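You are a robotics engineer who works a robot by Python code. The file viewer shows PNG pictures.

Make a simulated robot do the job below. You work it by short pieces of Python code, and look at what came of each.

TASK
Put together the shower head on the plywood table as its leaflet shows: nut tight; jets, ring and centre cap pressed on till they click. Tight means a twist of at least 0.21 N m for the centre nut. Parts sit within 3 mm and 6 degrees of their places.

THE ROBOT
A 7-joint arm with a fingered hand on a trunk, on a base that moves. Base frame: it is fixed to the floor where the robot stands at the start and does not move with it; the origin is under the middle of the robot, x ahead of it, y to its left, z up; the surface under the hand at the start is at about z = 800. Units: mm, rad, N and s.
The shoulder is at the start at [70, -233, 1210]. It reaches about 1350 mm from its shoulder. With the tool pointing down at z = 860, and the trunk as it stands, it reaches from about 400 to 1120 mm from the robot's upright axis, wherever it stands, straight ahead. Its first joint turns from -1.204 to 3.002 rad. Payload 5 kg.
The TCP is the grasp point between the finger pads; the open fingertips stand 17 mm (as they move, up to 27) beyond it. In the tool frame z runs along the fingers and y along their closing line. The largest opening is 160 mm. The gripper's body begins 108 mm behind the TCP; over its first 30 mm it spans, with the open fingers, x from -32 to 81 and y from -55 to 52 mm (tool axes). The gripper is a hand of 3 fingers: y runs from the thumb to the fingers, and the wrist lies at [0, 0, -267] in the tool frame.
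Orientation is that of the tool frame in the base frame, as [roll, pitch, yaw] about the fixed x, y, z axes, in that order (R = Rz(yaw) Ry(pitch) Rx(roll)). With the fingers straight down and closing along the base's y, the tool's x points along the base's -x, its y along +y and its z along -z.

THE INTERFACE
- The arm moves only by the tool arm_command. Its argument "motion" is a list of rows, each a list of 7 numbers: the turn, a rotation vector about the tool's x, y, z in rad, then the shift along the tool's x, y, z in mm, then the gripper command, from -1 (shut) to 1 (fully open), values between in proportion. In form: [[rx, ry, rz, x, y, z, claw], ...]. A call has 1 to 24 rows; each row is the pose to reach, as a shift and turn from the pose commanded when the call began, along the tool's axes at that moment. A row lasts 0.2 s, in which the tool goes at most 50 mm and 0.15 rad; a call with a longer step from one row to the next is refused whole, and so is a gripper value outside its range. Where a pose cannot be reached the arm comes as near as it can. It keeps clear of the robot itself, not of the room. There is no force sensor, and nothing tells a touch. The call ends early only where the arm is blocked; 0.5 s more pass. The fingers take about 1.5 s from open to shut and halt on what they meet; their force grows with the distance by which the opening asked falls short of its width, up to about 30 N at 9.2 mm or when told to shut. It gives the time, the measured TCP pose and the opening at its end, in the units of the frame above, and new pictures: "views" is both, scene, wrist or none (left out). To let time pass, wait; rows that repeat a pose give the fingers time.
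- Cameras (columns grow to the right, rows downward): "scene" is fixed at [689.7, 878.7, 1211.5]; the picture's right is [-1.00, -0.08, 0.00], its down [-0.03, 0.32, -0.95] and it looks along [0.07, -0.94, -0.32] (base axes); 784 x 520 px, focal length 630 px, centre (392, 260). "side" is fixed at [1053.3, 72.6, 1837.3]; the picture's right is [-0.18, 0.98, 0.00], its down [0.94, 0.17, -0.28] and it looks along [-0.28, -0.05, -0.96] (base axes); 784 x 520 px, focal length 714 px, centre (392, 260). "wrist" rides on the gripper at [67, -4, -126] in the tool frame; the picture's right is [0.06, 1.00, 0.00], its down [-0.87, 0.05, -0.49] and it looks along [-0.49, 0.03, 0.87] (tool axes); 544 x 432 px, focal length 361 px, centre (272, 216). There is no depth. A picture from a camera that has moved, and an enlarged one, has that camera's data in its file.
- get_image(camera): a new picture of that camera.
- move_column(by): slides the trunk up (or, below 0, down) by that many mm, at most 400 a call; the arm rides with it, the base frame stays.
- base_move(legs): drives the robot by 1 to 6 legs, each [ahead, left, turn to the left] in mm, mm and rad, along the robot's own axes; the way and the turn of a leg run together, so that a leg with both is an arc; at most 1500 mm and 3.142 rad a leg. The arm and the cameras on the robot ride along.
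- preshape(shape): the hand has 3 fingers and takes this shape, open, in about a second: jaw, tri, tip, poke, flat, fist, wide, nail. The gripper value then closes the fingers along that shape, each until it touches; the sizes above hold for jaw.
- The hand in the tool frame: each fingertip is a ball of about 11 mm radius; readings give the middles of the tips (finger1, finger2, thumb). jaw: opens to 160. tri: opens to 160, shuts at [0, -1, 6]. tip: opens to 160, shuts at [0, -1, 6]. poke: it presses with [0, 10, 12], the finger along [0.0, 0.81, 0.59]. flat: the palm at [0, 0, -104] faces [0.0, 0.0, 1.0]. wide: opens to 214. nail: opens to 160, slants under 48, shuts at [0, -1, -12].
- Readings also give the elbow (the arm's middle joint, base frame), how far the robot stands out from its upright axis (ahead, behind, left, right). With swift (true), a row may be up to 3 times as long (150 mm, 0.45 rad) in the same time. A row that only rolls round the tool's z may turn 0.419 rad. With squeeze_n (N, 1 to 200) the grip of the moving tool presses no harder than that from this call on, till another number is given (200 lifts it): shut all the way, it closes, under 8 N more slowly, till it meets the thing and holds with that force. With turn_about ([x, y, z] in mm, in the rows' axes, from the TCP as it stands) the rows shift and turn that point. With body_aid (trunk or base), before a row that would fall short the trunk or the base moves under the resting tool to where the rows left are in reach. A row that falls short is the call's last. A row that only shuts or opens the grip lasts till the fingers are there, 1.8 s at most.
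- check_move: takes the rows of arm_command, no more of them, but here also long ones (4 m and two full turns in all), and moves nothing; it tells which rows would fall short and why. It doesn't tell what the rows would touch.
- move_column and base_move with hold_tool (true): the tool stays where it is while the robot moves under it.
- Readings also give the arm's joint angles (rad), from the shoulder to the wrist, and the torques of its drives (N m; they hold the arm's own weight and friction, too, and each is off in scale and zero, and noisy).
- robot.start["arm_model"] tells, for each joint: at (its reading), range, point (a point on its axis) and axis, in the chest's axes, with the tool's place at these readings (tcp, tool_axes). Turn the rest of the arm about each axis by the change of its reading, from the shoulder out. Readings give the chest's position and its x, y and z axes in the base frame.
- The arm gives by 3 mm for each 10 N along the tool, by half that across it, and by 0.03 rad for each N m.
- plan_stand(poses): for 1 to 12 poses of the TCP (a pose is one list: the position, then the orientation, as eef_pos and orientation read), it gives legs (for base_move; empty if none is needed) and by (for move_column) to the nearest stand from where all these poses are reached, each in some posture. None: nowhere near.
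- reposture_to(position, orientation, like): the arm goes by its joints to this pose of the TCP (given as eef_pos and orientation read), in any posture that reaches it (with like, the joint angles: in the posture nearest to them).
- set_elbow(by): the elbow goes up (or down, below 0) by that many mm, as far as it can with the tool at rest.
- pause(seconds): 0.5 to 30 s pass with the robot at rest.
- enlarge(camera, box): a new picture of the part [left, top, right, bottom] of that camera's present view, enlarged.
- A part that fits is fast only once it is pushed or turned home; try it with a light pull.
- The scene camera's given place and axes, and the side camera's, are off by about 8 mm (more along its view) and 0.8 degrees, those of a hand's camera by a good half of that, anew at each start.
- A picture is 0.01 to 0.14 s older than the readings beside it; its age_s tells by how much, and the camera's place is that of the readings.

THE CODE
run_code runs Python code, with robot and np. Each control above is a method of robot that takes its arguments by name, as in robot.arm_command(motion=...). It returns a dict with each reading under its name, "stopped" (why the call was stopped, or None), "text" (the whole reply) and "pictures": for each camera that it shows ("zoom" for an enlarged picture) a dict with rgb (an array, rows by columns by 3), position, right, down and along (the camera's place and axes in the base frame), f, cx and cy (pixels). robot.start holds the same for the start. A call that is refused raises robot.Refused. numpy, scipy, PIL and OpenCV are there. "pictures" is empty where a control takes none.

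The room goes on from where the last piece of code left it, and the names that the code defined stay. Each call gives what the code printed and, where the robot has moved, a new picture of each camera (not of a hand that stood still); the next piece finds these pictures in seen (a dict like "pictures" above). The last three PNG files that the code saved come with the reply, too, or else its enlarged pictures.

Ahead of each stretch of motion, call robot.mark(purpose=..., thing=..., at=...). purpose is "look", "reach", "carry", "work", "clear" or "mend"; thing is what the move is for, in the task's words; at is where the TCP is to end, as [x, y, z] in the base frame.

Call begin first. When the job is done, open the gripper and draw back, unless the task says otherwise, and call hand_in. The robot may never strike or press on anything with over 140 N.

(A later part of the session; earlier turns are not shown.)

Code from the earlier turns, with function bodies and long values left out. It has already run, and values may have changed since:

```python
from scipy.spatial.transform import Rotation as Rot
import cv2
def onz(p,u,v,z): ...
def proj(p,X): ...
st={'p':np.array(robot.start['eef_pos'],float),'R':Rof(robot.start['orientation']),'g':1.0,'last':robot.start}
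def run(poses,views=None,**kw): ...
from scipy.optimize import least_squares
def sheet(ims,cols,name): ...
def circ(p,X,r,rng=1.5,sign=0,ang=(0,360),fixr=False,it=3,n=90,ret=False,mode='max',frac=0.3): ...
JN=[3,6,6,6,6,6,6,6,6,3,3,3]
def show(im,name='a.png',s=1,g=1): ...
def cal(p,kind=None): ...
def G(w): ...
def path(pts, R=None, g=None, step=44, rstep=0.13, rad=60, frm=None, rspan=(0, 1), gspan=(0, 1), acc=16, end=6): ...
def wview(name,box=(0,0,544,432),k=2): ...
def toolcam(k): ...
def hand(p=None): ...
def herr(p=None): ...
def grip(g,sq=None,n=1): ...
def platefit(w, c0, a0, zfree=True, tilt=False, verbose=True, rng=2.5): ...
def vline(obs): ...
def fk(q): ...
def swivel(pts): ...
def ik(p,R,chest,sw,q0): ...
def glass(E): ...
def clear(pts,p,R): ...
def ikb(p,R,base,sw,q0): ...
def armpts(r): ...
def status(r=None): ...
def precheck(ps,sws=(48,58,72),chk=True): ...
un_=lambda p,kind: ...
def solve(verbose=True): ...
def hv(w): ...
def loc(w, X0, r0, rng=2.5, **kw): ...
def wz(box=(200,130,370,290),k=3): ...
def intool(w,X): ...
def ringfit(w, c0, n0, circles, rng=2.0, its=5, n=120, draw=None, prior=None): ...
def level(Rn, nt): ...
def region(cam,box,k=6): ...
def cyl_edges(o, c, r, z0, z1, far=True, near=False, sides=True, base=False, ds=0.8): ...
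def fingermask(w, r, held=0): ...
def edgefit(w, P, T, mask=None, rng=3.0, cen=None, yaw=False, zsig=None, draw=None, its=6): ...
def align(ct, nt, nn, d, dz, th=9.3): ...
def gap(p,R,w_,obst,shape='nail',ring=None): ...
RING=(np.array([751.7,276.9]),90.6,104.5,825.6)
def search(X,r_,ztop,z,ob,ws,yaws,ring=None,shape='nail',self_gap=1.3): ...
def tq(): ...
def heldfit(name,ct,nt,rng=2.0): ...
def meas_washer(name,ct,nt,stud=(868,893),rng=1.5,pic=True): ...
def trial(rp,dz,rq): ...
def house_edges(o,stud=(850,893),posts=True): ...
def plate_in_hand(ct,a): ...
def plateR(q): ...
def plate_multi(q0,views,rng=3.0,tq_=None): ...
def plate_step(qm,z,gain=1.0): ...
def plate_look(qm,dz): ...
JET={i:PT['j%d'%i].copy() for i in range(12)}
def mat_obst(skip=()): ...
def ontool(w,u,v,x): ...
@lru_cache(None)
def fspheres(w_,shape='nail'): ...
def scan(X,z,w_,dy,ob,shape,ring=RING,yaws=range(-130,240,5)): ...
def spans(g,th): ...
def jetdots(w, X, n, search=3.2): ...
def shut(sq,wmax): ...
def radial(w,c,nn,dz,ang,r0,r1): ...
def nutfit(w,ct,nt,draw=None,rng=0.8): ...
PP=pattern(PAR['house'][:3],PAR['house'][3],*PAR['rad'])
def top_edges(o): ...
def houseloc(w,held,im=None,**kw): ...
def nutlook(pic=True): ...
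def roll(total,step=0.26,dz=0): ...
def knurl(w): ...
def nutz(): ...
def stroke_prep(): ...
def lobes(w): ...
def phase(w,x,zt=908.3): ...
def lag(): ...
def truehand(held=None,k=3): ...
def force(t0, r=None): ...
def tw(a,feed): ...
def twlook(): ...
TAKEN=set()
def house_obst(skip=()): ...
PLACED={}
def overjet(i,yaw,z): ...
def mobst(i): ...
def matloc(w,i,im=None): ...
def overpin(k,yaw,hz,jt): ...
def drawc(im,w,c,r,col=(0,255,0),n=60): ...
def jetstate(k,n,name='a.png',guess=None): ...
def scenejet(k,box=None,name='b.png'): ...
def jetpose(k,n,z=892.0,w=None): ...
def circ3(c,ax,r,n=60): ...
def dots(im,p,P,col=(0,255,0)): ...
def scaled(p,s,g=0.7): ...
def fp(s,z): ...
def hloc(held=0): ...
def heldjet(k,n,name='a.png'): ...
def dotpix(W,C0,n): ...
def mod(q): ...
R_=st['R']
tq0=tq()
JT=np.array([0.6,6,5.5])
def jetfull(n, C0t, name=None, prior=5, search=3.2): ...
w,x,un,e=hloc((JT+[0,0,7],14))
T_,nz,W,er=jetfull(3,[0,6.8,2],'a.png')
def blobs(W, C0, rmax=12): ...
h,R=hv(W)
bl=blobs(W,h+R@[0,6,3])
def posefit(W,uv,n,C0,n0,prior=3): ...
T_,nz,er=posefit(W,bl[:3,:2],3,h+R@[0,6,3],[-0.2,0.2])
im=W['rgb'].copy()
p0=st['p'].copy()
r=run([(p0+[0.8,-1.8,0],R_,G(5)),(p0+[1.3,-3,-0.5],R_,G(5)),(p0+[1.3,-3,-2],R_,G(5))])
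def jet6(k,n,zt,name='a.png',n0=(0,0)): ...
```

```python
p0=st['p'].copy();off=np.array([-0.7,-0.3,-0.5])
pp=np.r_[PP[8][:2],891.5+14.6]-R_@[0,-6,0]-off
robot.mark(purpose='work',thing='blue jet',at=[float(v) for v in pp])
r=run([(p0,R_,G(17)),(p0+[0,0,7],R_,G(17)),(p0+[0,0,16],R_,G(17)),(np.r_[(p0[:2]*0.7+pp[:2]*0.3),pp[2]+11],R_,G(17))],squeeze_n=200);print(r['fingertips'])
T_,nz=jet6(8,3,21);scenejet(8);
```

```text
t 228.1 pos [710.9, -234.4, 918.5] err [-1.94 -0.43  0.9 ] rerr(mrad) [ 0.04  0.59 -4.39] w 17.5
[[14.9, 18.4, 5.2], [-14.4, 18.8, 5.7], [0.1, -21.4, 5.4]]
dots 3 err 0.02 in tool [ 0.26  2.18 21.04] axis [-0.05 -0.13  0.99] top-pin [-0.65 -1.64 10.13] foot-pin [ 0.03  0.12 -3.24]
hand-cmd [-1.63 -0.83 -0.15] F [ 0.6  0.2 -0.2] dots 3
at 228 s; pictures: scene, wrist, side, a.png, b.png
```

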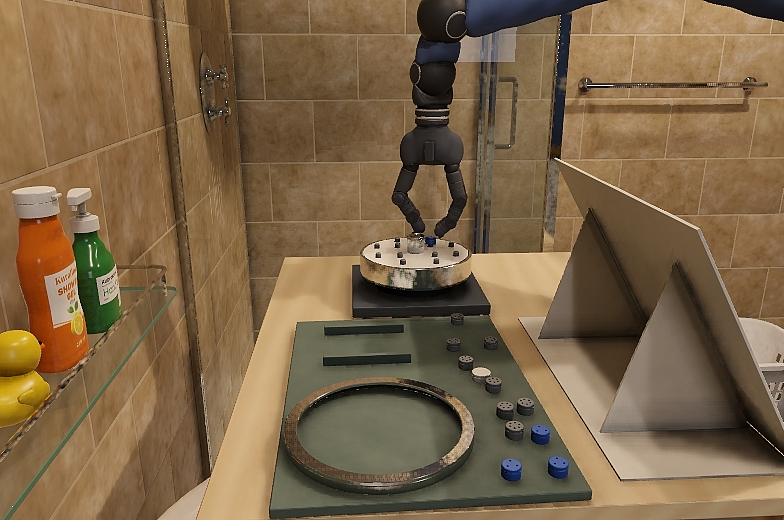

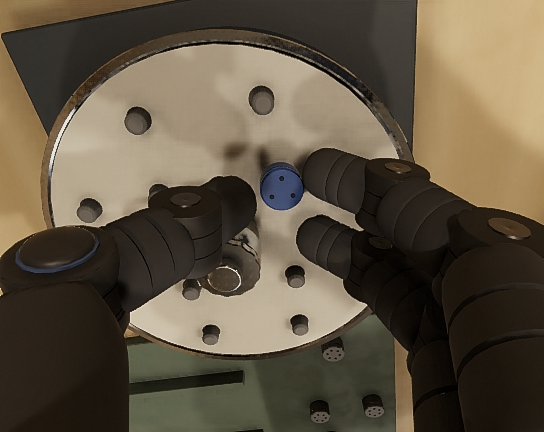

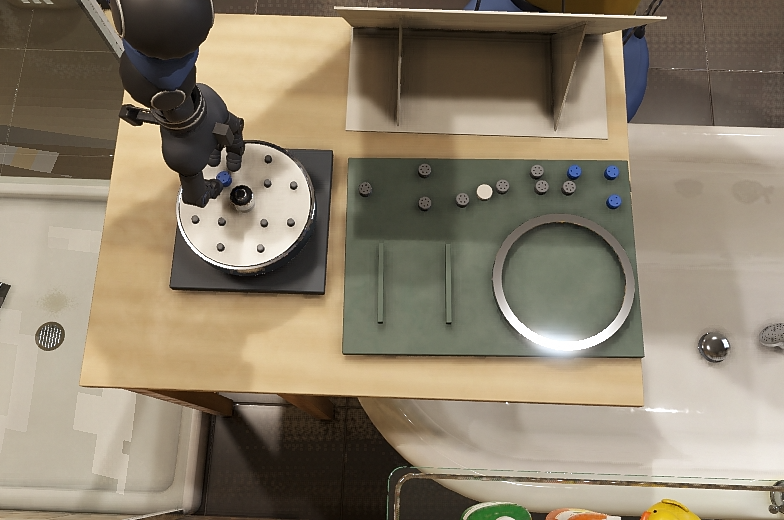

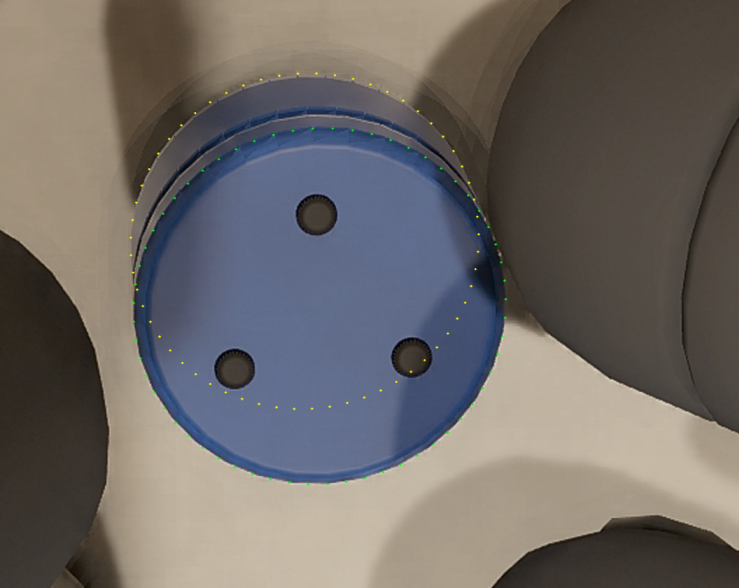

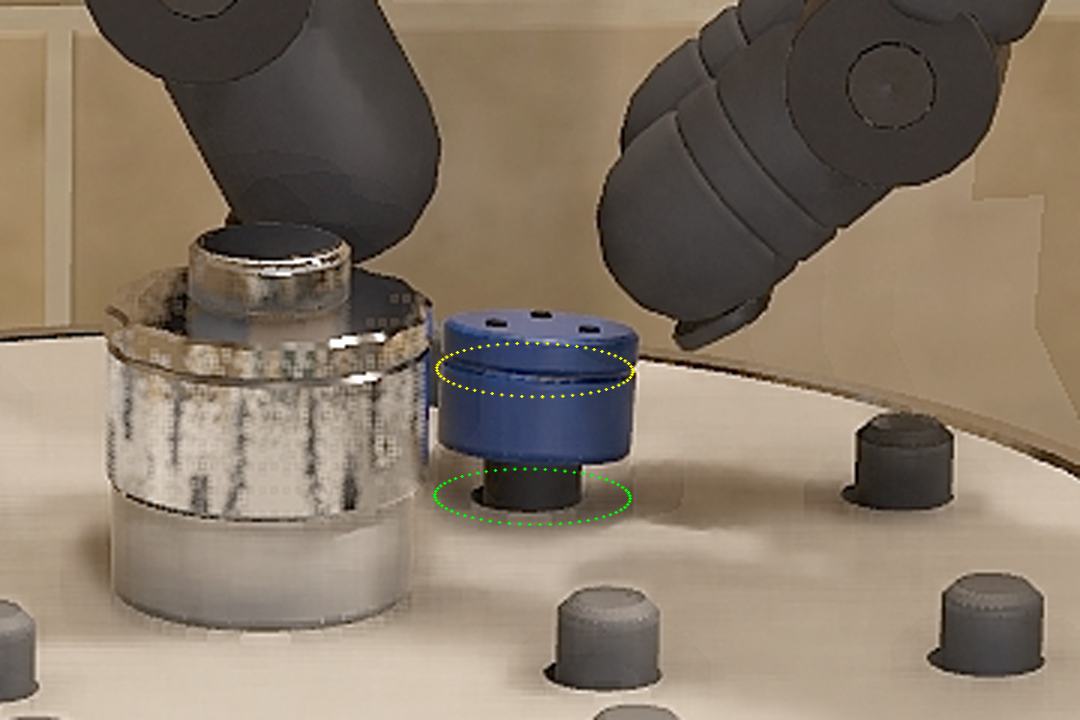

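```python
pp=pp+[0.3,0.8,0]
r=run([(pp+[1.5,0,10.5],R_,G(6)),(pp+[0,0,9.5],R_,-1),(pp+[0,0,7.5],R_,-1)]);print(r['fingertips']);tq0=tq();ims=[]
for z in (3.5,0.5,-2.5,-5.5,-8.5):
    r=run([(pp+[0,0,z],R_,-1)]);w,x,un,e=hloc((np.array([0,-6,20.]),15));h=un(hv(w)[0])
    print('   cmd %.1f hand'%z,h.round(2),'-cmd',(h-st['p']).round(2),'F',force(tq0).round(1),r['fingertips']);ims.append(scenejet(8,name=None)[230:560,380:720])
sheet(ims,3,'b.png')
```

```text
t 229.3 pos [705.1, -231.1, 915.0] err [0.42 0.67 0.9 ] rerr(mrad) [-1.95  0.73 -0.39] w 0.1
[[14.7, 4.1, 4.7], [-14.5, 4.1, 5.6], [0.2, -4.2, 3.0]]
t 230.1 pos [704.2, -230.8, 912.7] err [-0.48  0.97  2.6 ] rerr(mrad) [-2.18 -2.44 -2.39] w 0.1
   cmd 3.5 hand [ 704.29 -231.3   911.05] -cmd [-0.39  0.48  0.95] F [ 0.3 -0.2  6.7] [[14.7, 4.1, 4.7], [-14.6, 4.9, 4.0], [0.1, -4.2, 2.0]]
t 231.9 pos [704.0, -230.9, 908.1] err [-0.68  0.87  1.  ] rerr(mrad) [ 0.96 -0.66 -1.39] w 0.1
   cmd 0.5 hand [ 704.98 -231.52  907.65] -cmd [0.3  0.26 0.55] F [-0.   2.4  4.5] [[14.7, 4.1, 4.7], [-15.4, 4.2, 4.6], [-0.4, -4.3, 2.1]]
t 233.7 pos [704.1, -230.8, 907.6] err [-0.58  0.97  3.5 ] rerr(mrad) [-0.4  -5.58 -2.39] w 0.1
   cmd -2.5 hand [ 705.2  -231.49  907.04] -cmd [0.51 0.28 2.94] F [2.7 1.5 7.9] [[14.7, 4.1, 4.7], [-15.4, 4.2, 4.6], [-0.4, -4.3, 2.1]]
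t 234.4 pos [704.9, -230.3, 907.9] err [0.22 1.47 6.8 ] rerr(mrad) [-2.33 -4.44 -4.39] w 0.1
   cmd -5.5 hand [ 705.27 -231.45  906.93] -cmd [0.59 0.33 5.83] F [ 2.5  0.3 12.9] [[14.7, 4.1, 4.7], [-15.4, 4.2, 4.6], [-0.4, -4.3, 2.1]]
t 235.1 pos [705.3, -230.5, 907.5] err [0.62 1.27 9.4 ] rerr(mrad) [-1.39 -5.51 -1.39] w 0.1
   cmd -8.5 hand [ 705.63 -231.56  906.62] -cmd [0.94 0.21 8.52] F [ 0.9  2.2 18.1] [[14.7, 4.1, 4.7], [-15.4, 4.2, 4.6], [-0.4, -3.1, 2.4]]
at 235 s; pictures: scene, wrist, side, b.png
```

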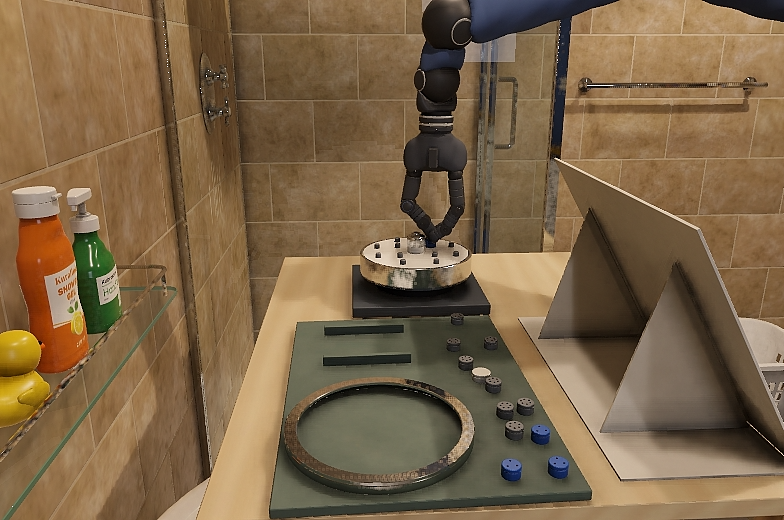

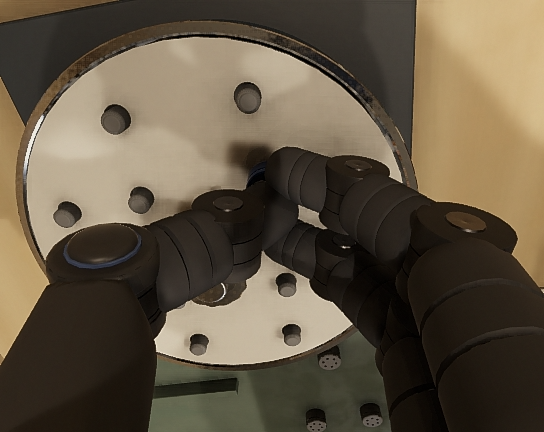

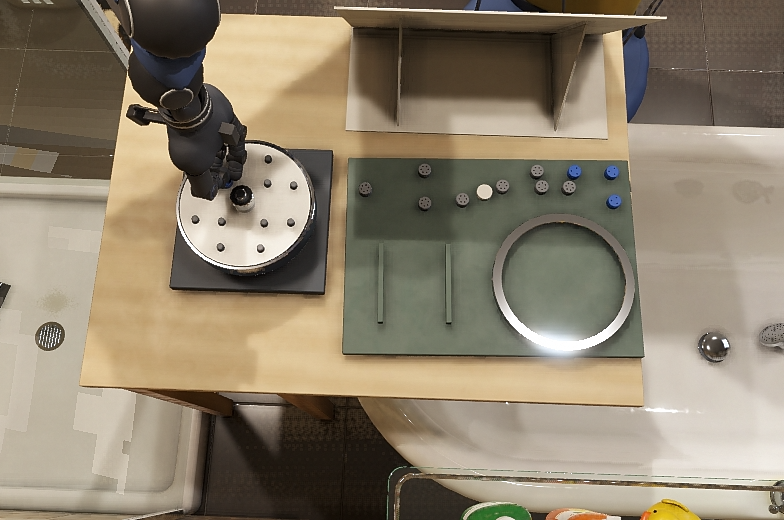

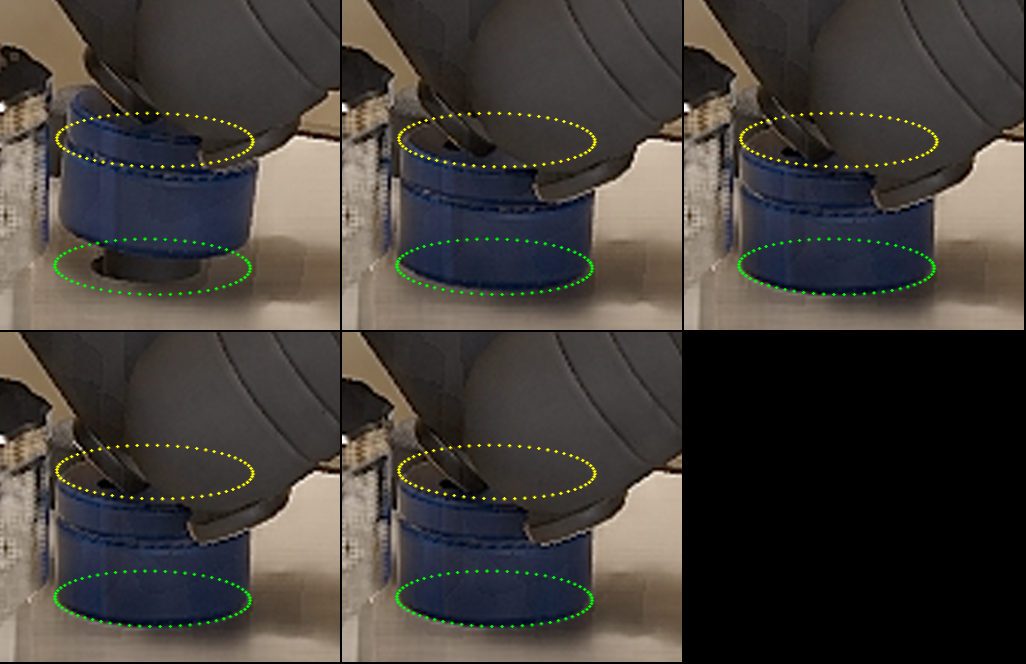

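```python
pg=np.r_[PP[8][:2],895.2]-R_@[0,3.5,0]-[-0.7,-0.2,0]
robot.mark(purpose='work',thing='blue jet',at=[float(v) for v in pg])
r=run([(pp+[0,0,-1],R_,-1),(pp+[0,0,4],R_,G(8)),(np.r_[pp[:2]*0.4+pg[:2]*0.6,pp[2]+5],R_,G(19)),(np.r_[pg[:2],pp[2]+1],R_,G(19)),(pg+[0,0,4],R_,G(19)),(pg,R_,G(19))]);print(r['fingertips'])
tq0=tq();T_,nz=jet6(8,3,4.5,None)
r=grip(-1,3);print(r['fingertips']);T_,nz=jet6(8,3,4.5,'a.png')
```

```text
t 236.8 pos [713.8, -234.8, 898.2] err [-0.06 -1.46  3.  ] rerr(mrad) [-1.11 -1.52 -1.39] w 19.5
[[15.2, 20.3, 6.1], [-15.0, 20.0, 6.5], [-0.1, -22.1, 5.0]]
dots 3 err 0.00 in tool [-0.14  3.98  4.87] axis [ 0. -0.  1.] top-pin [-0.01  0.09  4.95] foot-pin [-0.03  0.14 -8.55]
hand-cmd [-0.26 -0.29  0.91] F [-0. -0. -0.] dots 3
t 237.5 pos [713.8, -234.8, 898.5] err [-0.06 -1.46  3.3 ] rerr(mrad) [-0.18 -2.59 -2.39] w 5.5
[[14.7, 12.6, 7.0], [-14.8, 13.6, 6.2], [0.0, -14.7, 4.4]]
dots 3 err 0.00 in tool [0.04 4.23 5.17] axis [ 0. -0.  1.] top-pin [0.43 0.3  5.09] foot-pin [ 0.39  0.32 -8.41]
hand-cmd [-0.01 -0.14  1.23] F [0.8 0.4 2.6] dots 3
at 238 s; pictures: scene, wrist, side, a.png
```

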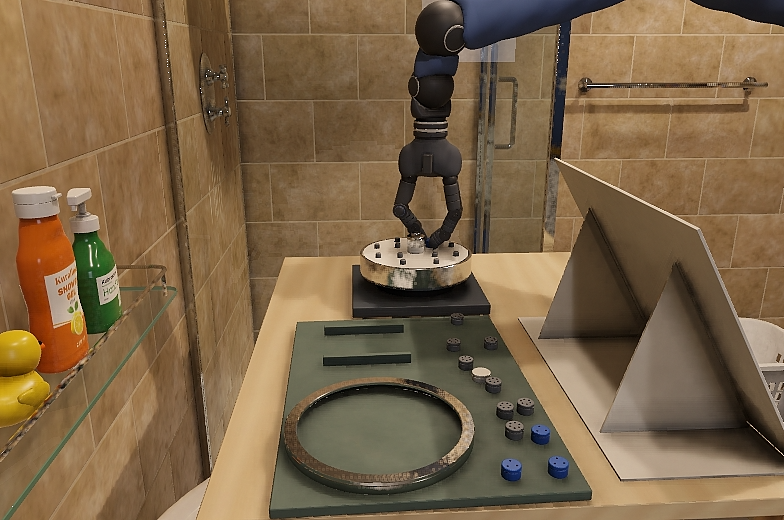

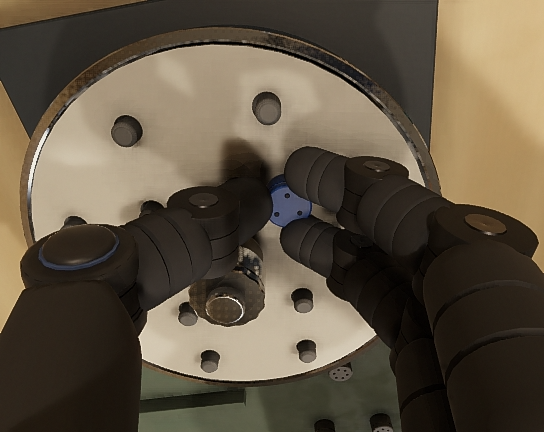

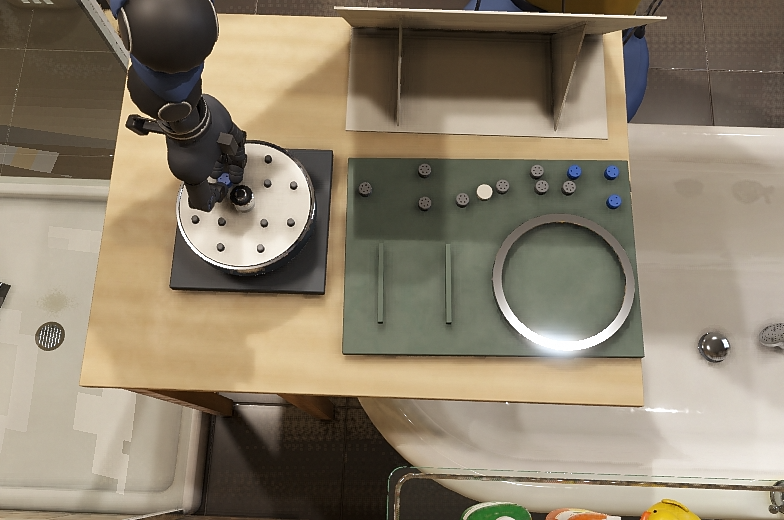

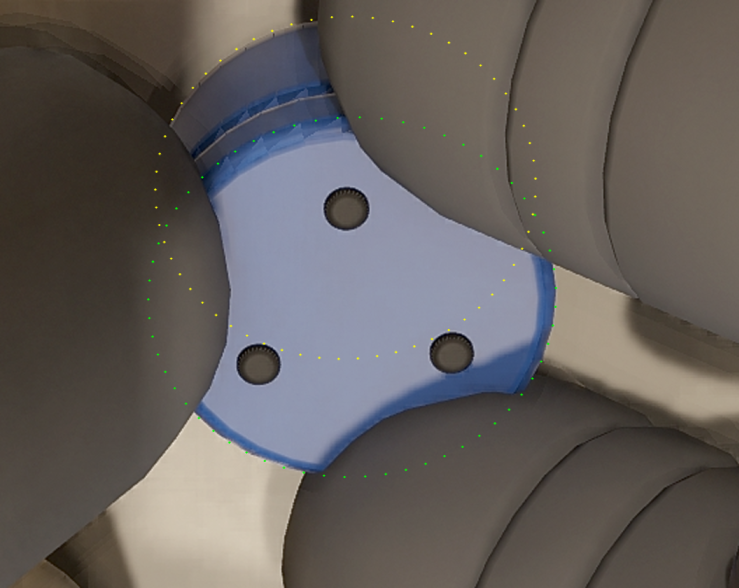

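```python
ims=[]
for z in (3.5,6):
    r=run([(pg+[0,0,z],R_,-1)]);print(r['fingertips']);T_,nz=jet6(8,3,4.5+z*0.7,None);ims.append(scenejet(8,name=None)[230:560,380:720])
sheet(ims,3,'b.png')
```

```text
t 238.3 pos [714.1, -232.8, 899.5] err [0.24 0.54 0.8 ] rerr(mrad) [-0.04 -0.59 -2.39] w 0.0
[[14.8, 7.2, 5.7], [-15.8, 7.4, 5.9], [-0.3, -12.3, 6.7]]
hand-cmd [-0.28  0.28 -1.28] F [ 2.7 -0.6 -1.5] dots 1
t 239.1 pos [712.2, -232.7, 899.4] err [-1.66  0.64 -1.8 ] rerr(mrad) [ 1.04  0.52 -2.39] w 0.0
[[15.5, 5.9, 5.5], [-15.8, 7.4, 5.9], [-0.3, -12.3, 6.7]]
hand-cmd [-0.6   0.21 -2.94] F [ 4.   0.3 -5.4] dots 1
at 239 s; pictures: scene, wrist, side, b.png
```

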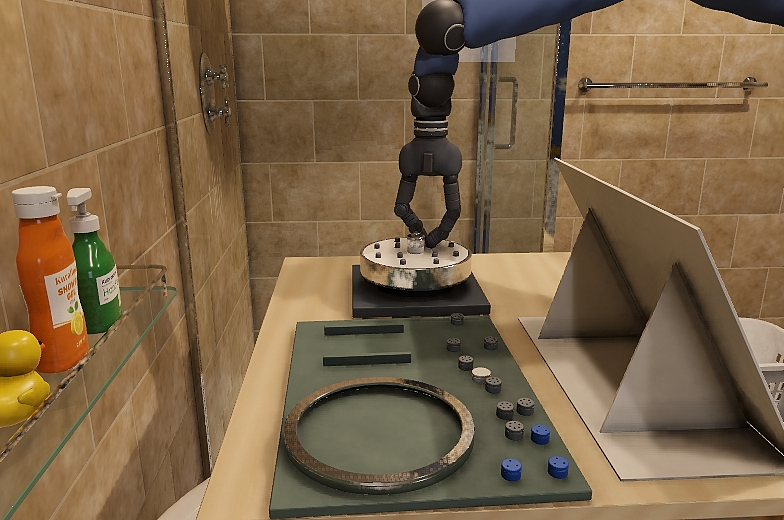

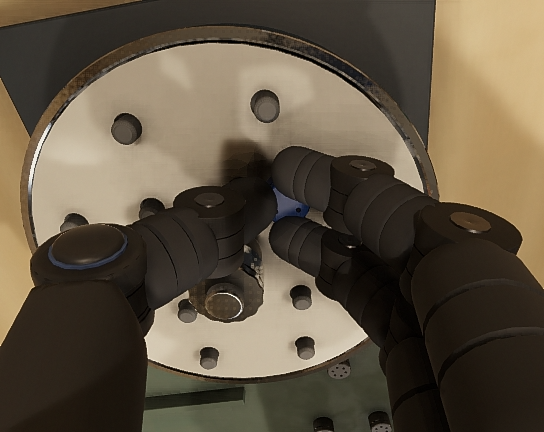

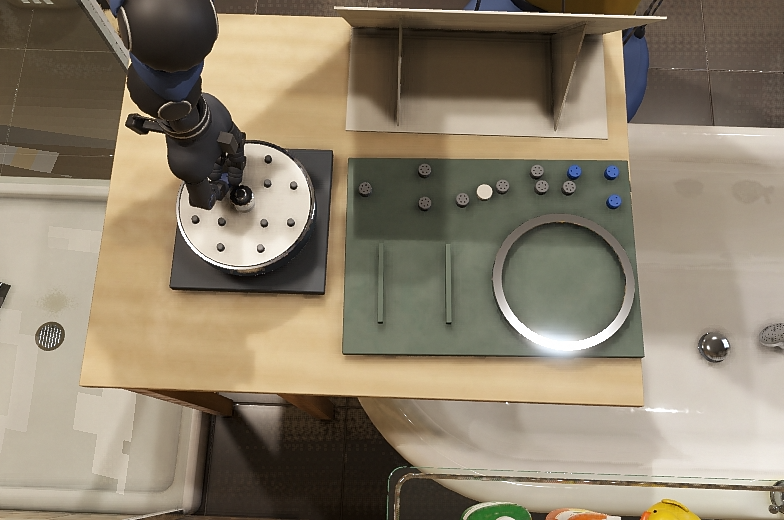

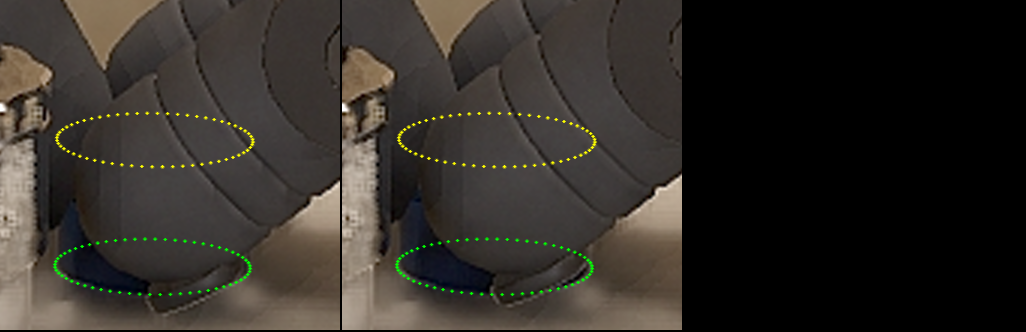

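```python
robot.mark(purpose='clear',thing='blue jet',at=[float(v) for v in pg+[0,0,22]])
r=run([(pg+[0,0,1],R_,-1),(pg+[0,0,0.5],R_,G(10)),(pg+[0,0,0.5],R_,G(19))]);print(r['fingertips'])
T_,nz=jet6(8,3,4.5,'a.png');scenejet(8);
```

```text
t 240.7 pos [713.8, -232.7, 898.0] err [-0.06  0.64  2.3 ] rerr(mrad) [-2.18 -2.44 -3.39] w 19.7
[[15.0, 20.2, 5.9], [-15.0, 19.4, 5.4], [-0.1, -22.1, 4.7]]
dots 3 err 0.00 in tool [-0.05  3.4   4.83] axis [-0.01 -0.    1.  ] top-pin [-0.13  0.05  5.08] foot-pin [ 0.03  0.06 -8.42]
hand-cmd [-0.95 -0.2   0.51] F [ 1.9 -1.4 -0.7] dots 3
at 241 s; pictures: scene, wrist, side, a.png, b.png
```

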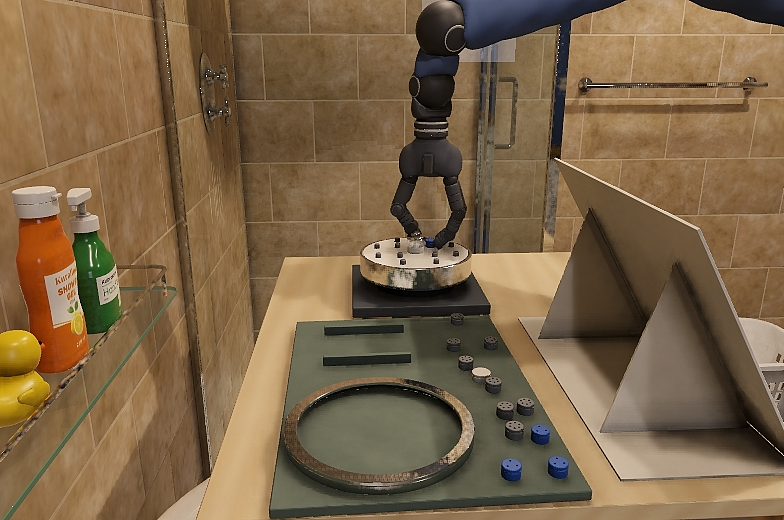

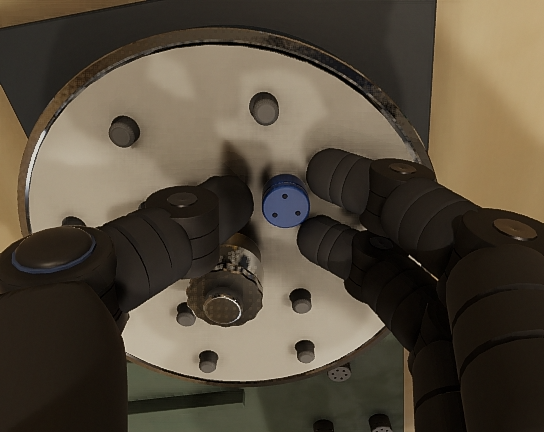

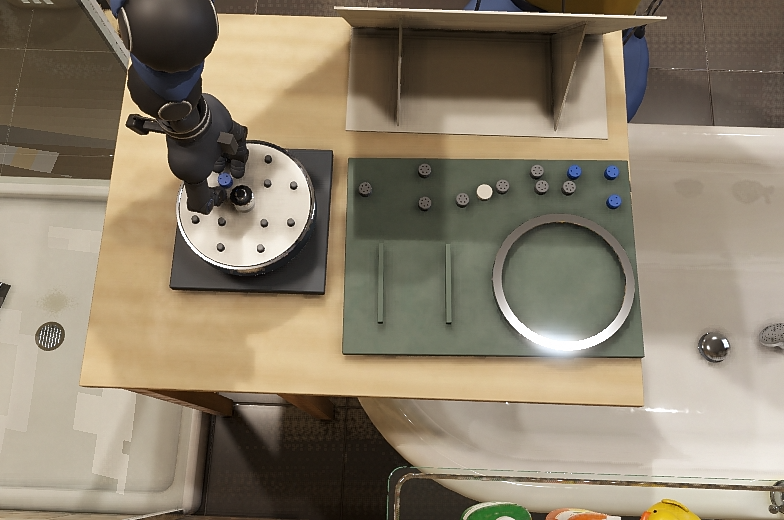

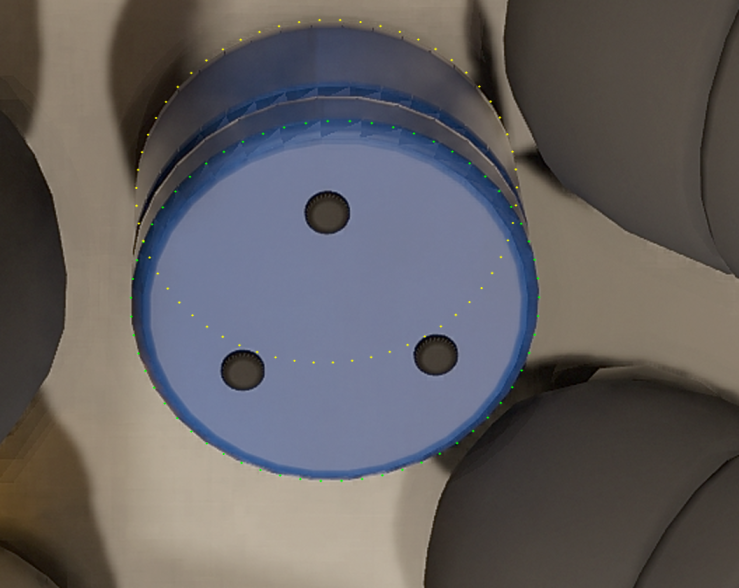

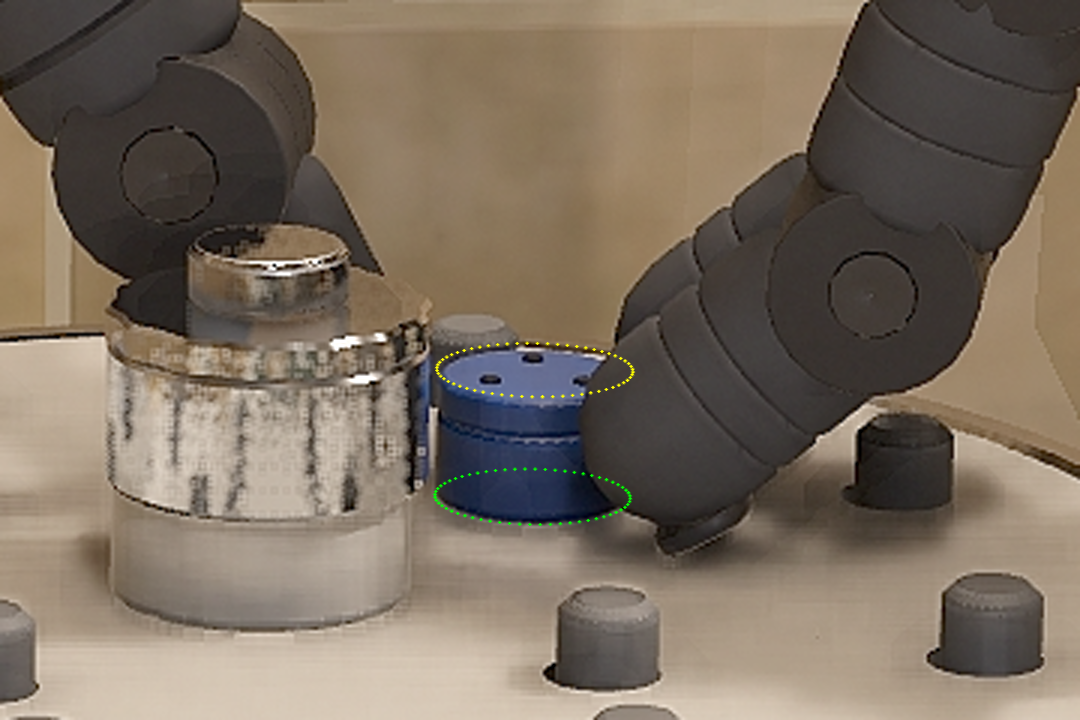

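```python
PLACED[8]=np.r_[PP[8][:2],891.4];DY=4.5
def seejet(n,C0t,name=None,prior=3,n0=(0,0)):
    w0=cal(robot.get_image(camera='wrist')['pictures']['wrist'],'wrist');h,R=hv(w0);C0=h+R@np.asarray(C0t,float);u=proj(w0,C0[None])[0]
    W=scaled(cal(region('wrist',(u[0]-44,u[1]-38,u[0]+44,u[1]+32),6)),2,0.7);bl=blobs(W,C0,10.5)
    bl=bl[bl[:,2]>max(0.3,0.55*bl[:,2].max())][:n] if len(bl) else bl
    im=W['rgb'].copy();T_=nz=None;er=9
    if len(bl)>=3:
        P=[circ(W,onz(W,u_,v_,C0[2]),1.1,0.5,sign=1,mode='max',n=24)[0] for u_,v_,s_ in bl];uv=proj(W,np.array(P))
        c=least_squares(lambda c:np.linalg.norm(np.array(P)[:,:2]-c,axis=1)-5.5,np.mean(P,0)[:2]*0.5+C0[:2]*0.5).x
        T_,nz,er=posefit(W,uv,n,np.r_[c,C0[2]],n0,prior);dots(im,W,circ3(T_-0.7*nz,nz,10));dots(im,W,circ3(T_-13*nz,nz,10),(255,255,0))
        print('  dots',len(bl),'err %.2f'%er,'in tool',intool(W,T_).round(2),'axis',nz.round(3))
    else: print('  only',len(bl),'dots')
    LOG.append(cv2.resize(im,None,fx=0.4,fy=0.4,interpolation=cv2.INTER_AREA))
    if name: show(im,name,0.7)
    return T_,nz,W,er
LOG=[]
def allobst(i=-1,skip=()): return house_obst(skip)+mobst(i)
def ease_down(pts,R,g,**kw):
    k=dict(rad=42,rspan=(0.06,0.9),gspan=(0.15,0.6));k.update(kw);return path(pts,R,g,**k)
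def topick(i,yaw):
    p1,R1=overjet(i,yaw,849.5);p0=st['p']
    zt=946;zm=905 if JET[i][1]>100 else 940
    ps=ease_down([np.r_[p0[:2],zt],np.r_[p1[:2],zm],p1] if JET[i][1]<100 else [np.r_[p0[:2],zt],np.r_[p0[:2]*0.55+p1[:2]*0.45,zt],np.r_[p1[:2],zm],p1],R1,G(22))
    g=[round(gap(p,R,(g+1)*80,allobst(),'tri',RING)) for p,R,g in ps];print('gaps',g,'| at the jet %.1f'%gap(p1-[0,0,20],R1,22,mobst(i),'tri',RING))
    if not precheck(ps) or min(g[1:])<3: print('NOT RUN');return False
    robot.mark(purpose='reach',thing=('blue' if JN[i]==3 else 'grey')+' jet',at=[float(v) for v in p1-[0,0,20]])
    r=run(ps);status();return not r['stopped']
if topick(11,18): T_,nz,W,er=seejet(3,[0,DY,24.5],'a.png',prior=300)
```

```text
gaps [7, 13, 17, 41, 50, 60, 88, 99, 98, 94, 87, 83, 77, 72, 63, 36, 17, 12] | at the jet 13.7
18 rows; min clear glass/board [[151.0, 73.0], [131.0, 73.0], [110.0, 73.0]] every row is in reach
t 245.5 pos [614.6, 334.6, 847.2] err [ 0.59 -0.89 -2.3 ] rerr(mrad) [-0.58 -3.35  2.43] w 22.8
swivel 64 elbow [485.7, -48.7, 1353.8] clear glass 360 board 100 q [1.857, 0.01, -1.915, 1.751, -1.189, 0.216, 1.173]
  dots 3 err 0.15 in tool [ 0.48  6.08 21.39] axis [ 0. -0.  1.]
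at 245 s; pictures: scene, wrist, side, a.png
```

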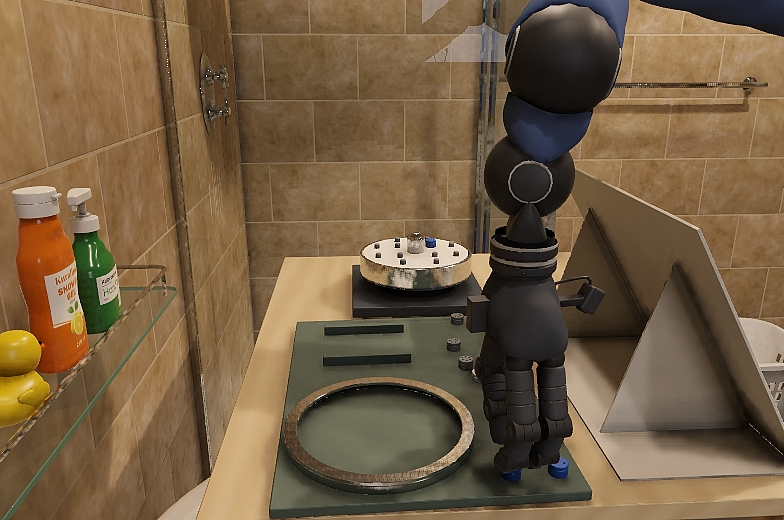

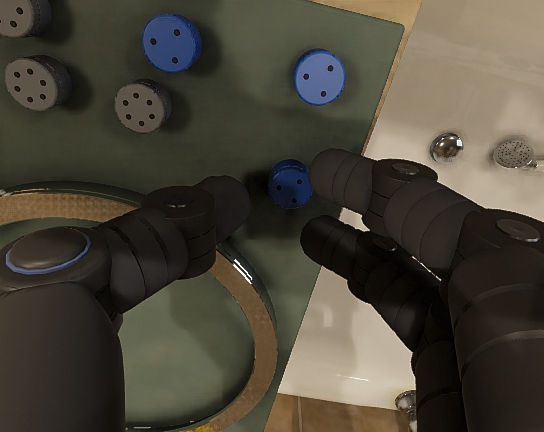

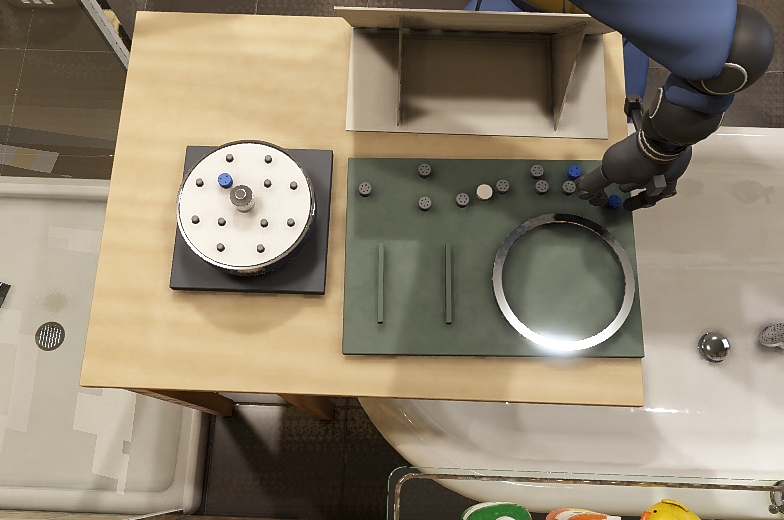

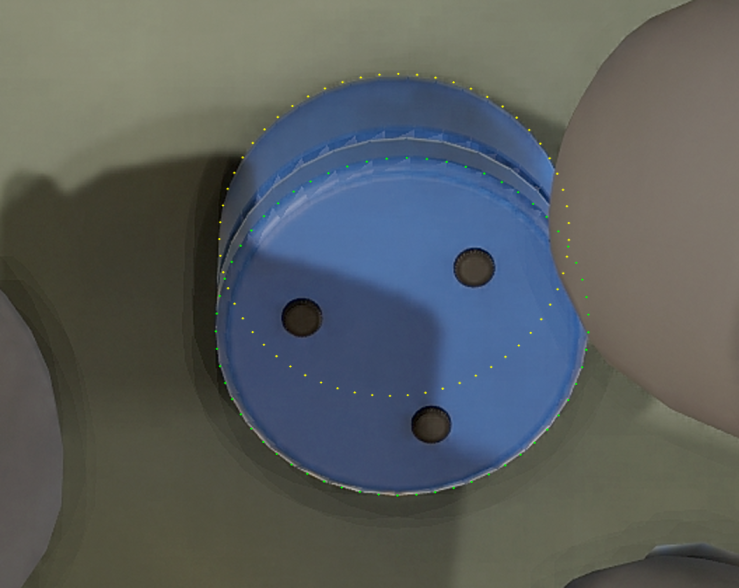

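```python
def take(i,T_,W,zt=4.0,w_=5,sq=5):
    jt=intool(W,T_);R1=st['R'];p2=st['p']+R1@(jt-[0.2,DY,zt])
    robot.mark(purpose='reach',thing=('blue' if JN[i]==3 else 'grey')+' jet',at=[float(v) for v in p2])
    run([(p2+[0,0,9],R1,G(22)),(p2+[0,0,2.5],R1,G(20)),(p2,R1,G(17))])
    r=grip(G(w_),sq);print(r['fingertips'])
    return seejet(JN[i],[0.3,DY,5],'a.png')
T_,nz,W,er=take(11,T_,W)
```

```text
t 246.6 pos [612.8, 336.5, 831.3] err [-0.45 -0.41 -0.81] rerr(mrad) [-0.89 -2.4   2.43] w 18.3
t 247.4 pos [612.9, 336.4, 831.5] err [-0.35 -0.51 -0.61] rerr(mrad) [-0.58 -3.35  2.43] w 11.3
[[15.2, 16.3, 6.0], [-15.3, 16.0, 5.7], [0.0, -15.9, 4.2]]
  dots 3 err 0.00 in tool [0.25 4.01 5.55] axis [ 0.01 -0.02  1.  ]
at 247 s; pictures: scene, wrist, side, a.png
```

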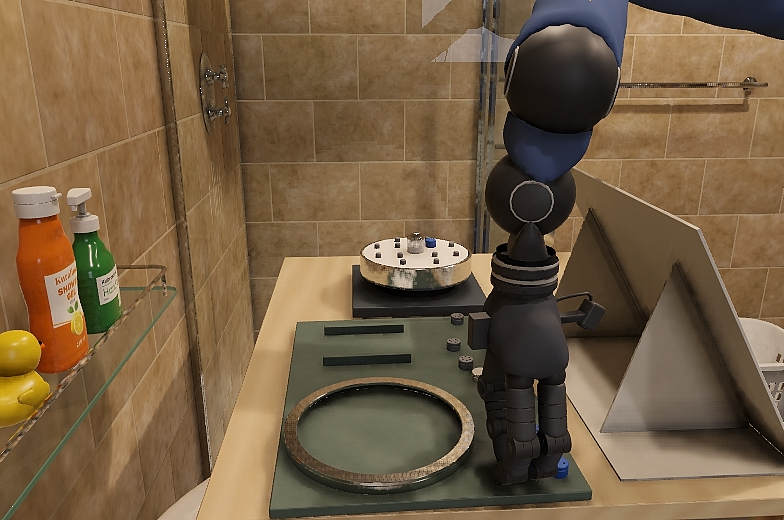

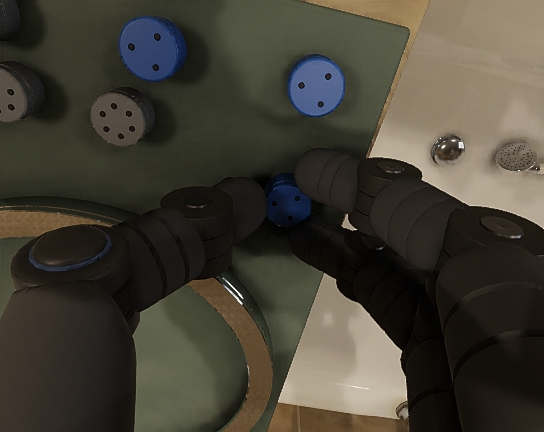

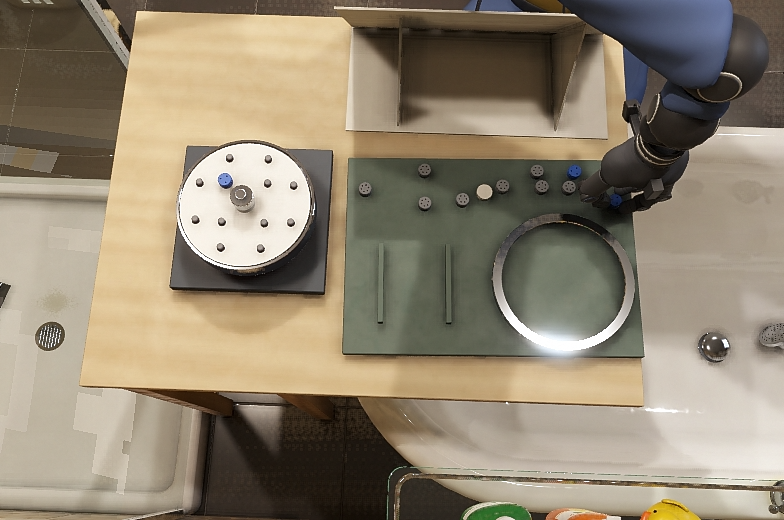

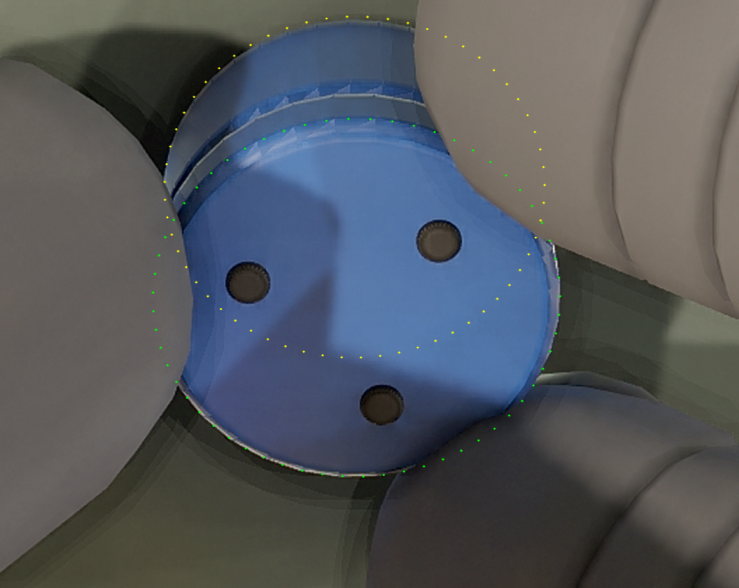

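```python
OFF=np.array([-0.7,-0.4,-0.5])
def topin(i,k,yaw,jt,hz=5):
    p3,R3=overpin(k,yaw,hz,np.asarray(jt));p3=p3-OFF;p0=st['p'];zt=944
    far=np.linalg.norm(p3[:2]-p0[:2])>330
    pts=[np.r_[p0[:2],900],np.r_[p0[:2]*0.55+p3[:2]*0.45,zt]] if far else [np.r_[p0[:2],zt]]
    ps=path(pts+[np.r_[p3[:2],zt],p3+[0,0,7]],R3,None,rad=42,rspan=(0.1,0.88),acc=12,end=9)
    ps+=[(p3+[0,0,2.5],R3,st['g']),(p3,R3,st['g'])]
    ob=house_obst()+mobst(i)
    g=[round(min(gap(p,R,9,ob,'tri',RING),min(np.hypot(max(np.linalg.norm((p+R@jt)[:2]-c[:2])-r_-10,0),max(p[2]-19-zt_,0)) for c,r_,zt_ in ob))) for p,R,g in ps]
    print('gaps',g,'| at the pin %.1f'%gap(p3-[0,0,hz+8.5],R3,18,house_obst((k,)),'tri'))
    if not precheck(ps) or min(g[1:])<3: print('NOT RUN');return False
    robot.mark(purpose='carry',thing=('blue' if JN[i]==3 else 'grey')+' jet',at=[float(v) for v in p3-[0,0,hz+3.5]])
    r=run(ps);TAKEN.add(i);print(r['fingertips']);return not r['stopped']
def overcheck(k,n,zt=5.5,name='a.png'):
    w,x,un,e=hloc((np.array([0,4.5,zt+7]),14));T_,nz,W,er=seejet(n,[0.3,4.5,zt],name);h=un(hv(w)[0])
    if T_ is None: print('hand-cmd',(h-st['p']).round(2));return None,None
    d=un(T_)-PP[k];b=un(T_-13.5*nz)-PP[k]
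    print('  fit %.3f %d'%e,'top-pin',d.round(2),'foot-pin',b.round(2),'hand-cmd',(h-st['p']).round(2));return d,b
if topin(11,10,18,intool(W,T_)): d,b=overcheck(10,3)
```

```text
gaps [16, 31, 58, 67, 76, 83, 92, 97, 99, 99, 92, 62, 47, 39, 25, 13, 9, 8, 6] | at the pin 7.3
19 rows; min clear glass/board [[173.0, 76.0], [149.0, 76.0], [126.0, 76.0]] every row is in reach
t 252.2 pos [762.9, -166.8, 912.4] err [-0.2   0.63  1.57] rerr(mrad) [-0.58 -3.35  2.43] w 10.3
[[15.3, 14.3, 5.9], [-14.7, 14.8, 5.7], [0.0, -15.9, 4.2]]
  dots 3 err 0.00 in tool [0.09 3.93 5.96] axis [ 0.03 -0.03  1.  ]
  fit 0.030 169 top-pin [ 0.72  0.27 18.12] foot-pin [0.26 0.62 4.63] hand-cmd [-0.15 -0.08 -0.45]
at 252 s; pictures: scene, wrist, side, a.png
```

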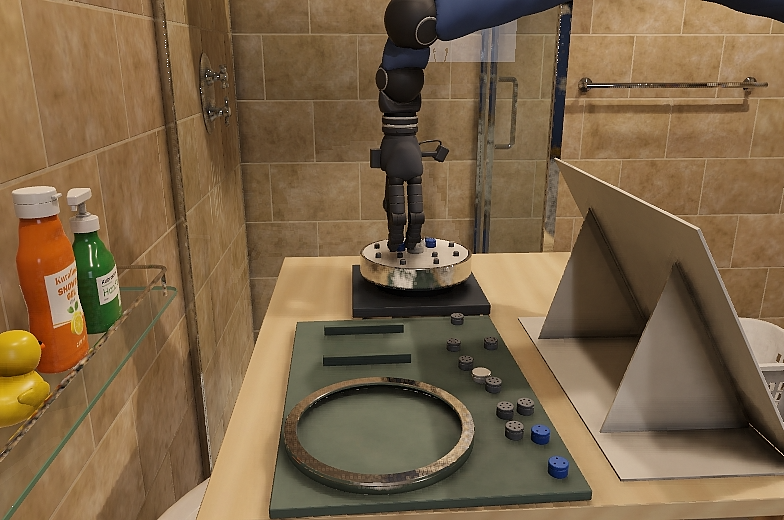

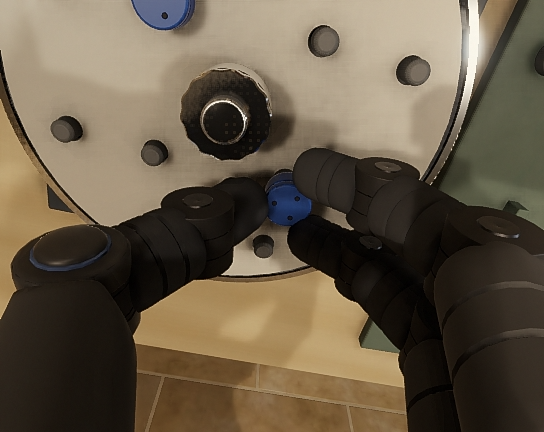

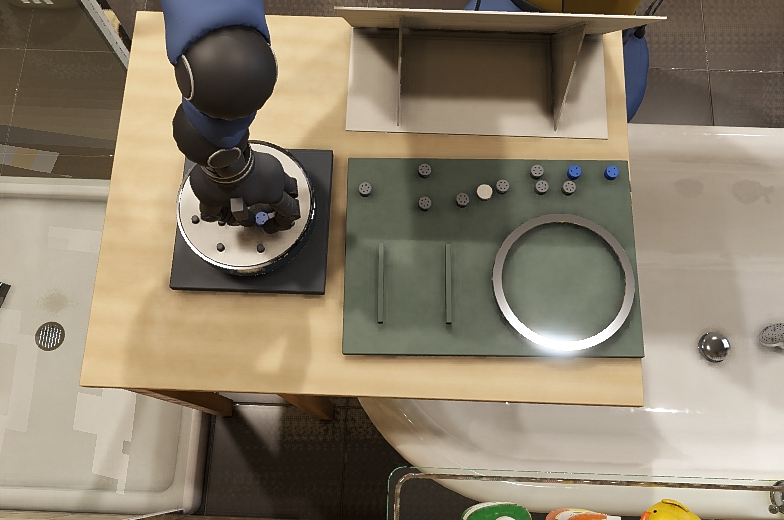

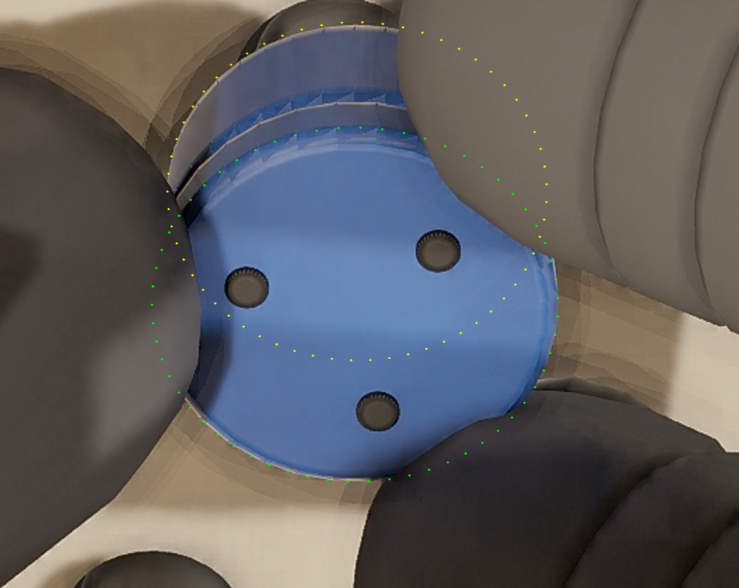

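```python
def insert(k,n,d,b):
    c=(d*0.4+b*0.6)[:2];p0=st['p'].copy();R_=st['R'];dn=b[2]+3.5+1.3
    ps=[(p0-np.r_[c,z],R_,st['g']) for z in (dn*0.33,dn*0.7,dn)]
    r=run(ps);print(r['fingertips']);return overcheck(k,n,5)
d,b=insert(10,3,d,b)
```

```text
t 253.0 pos [761.7, -168.2, 903.9] err [-0.95 -0.29  2.51] rerr(mrad) [-0.59 -3.35  1.43] w 10.8
[[15.3, 14.3, 5.9], [-14.7, 14.8, 5.7], [0.0, -15.9, 4.2]]
  dots 3 err 0.00 in tool [0.06 4.05 5.  ] axis [ 0.01 -0.01  1.  ]
  fit 0.034 169 top-pin [ 0.07 -0.15 11.42] foot-pin [-0.01  0.05 -2.08] hand-cmd [-0.33 -0.14  1.32]
at 253 s; pictures: scene, wrist, side, a.png
```

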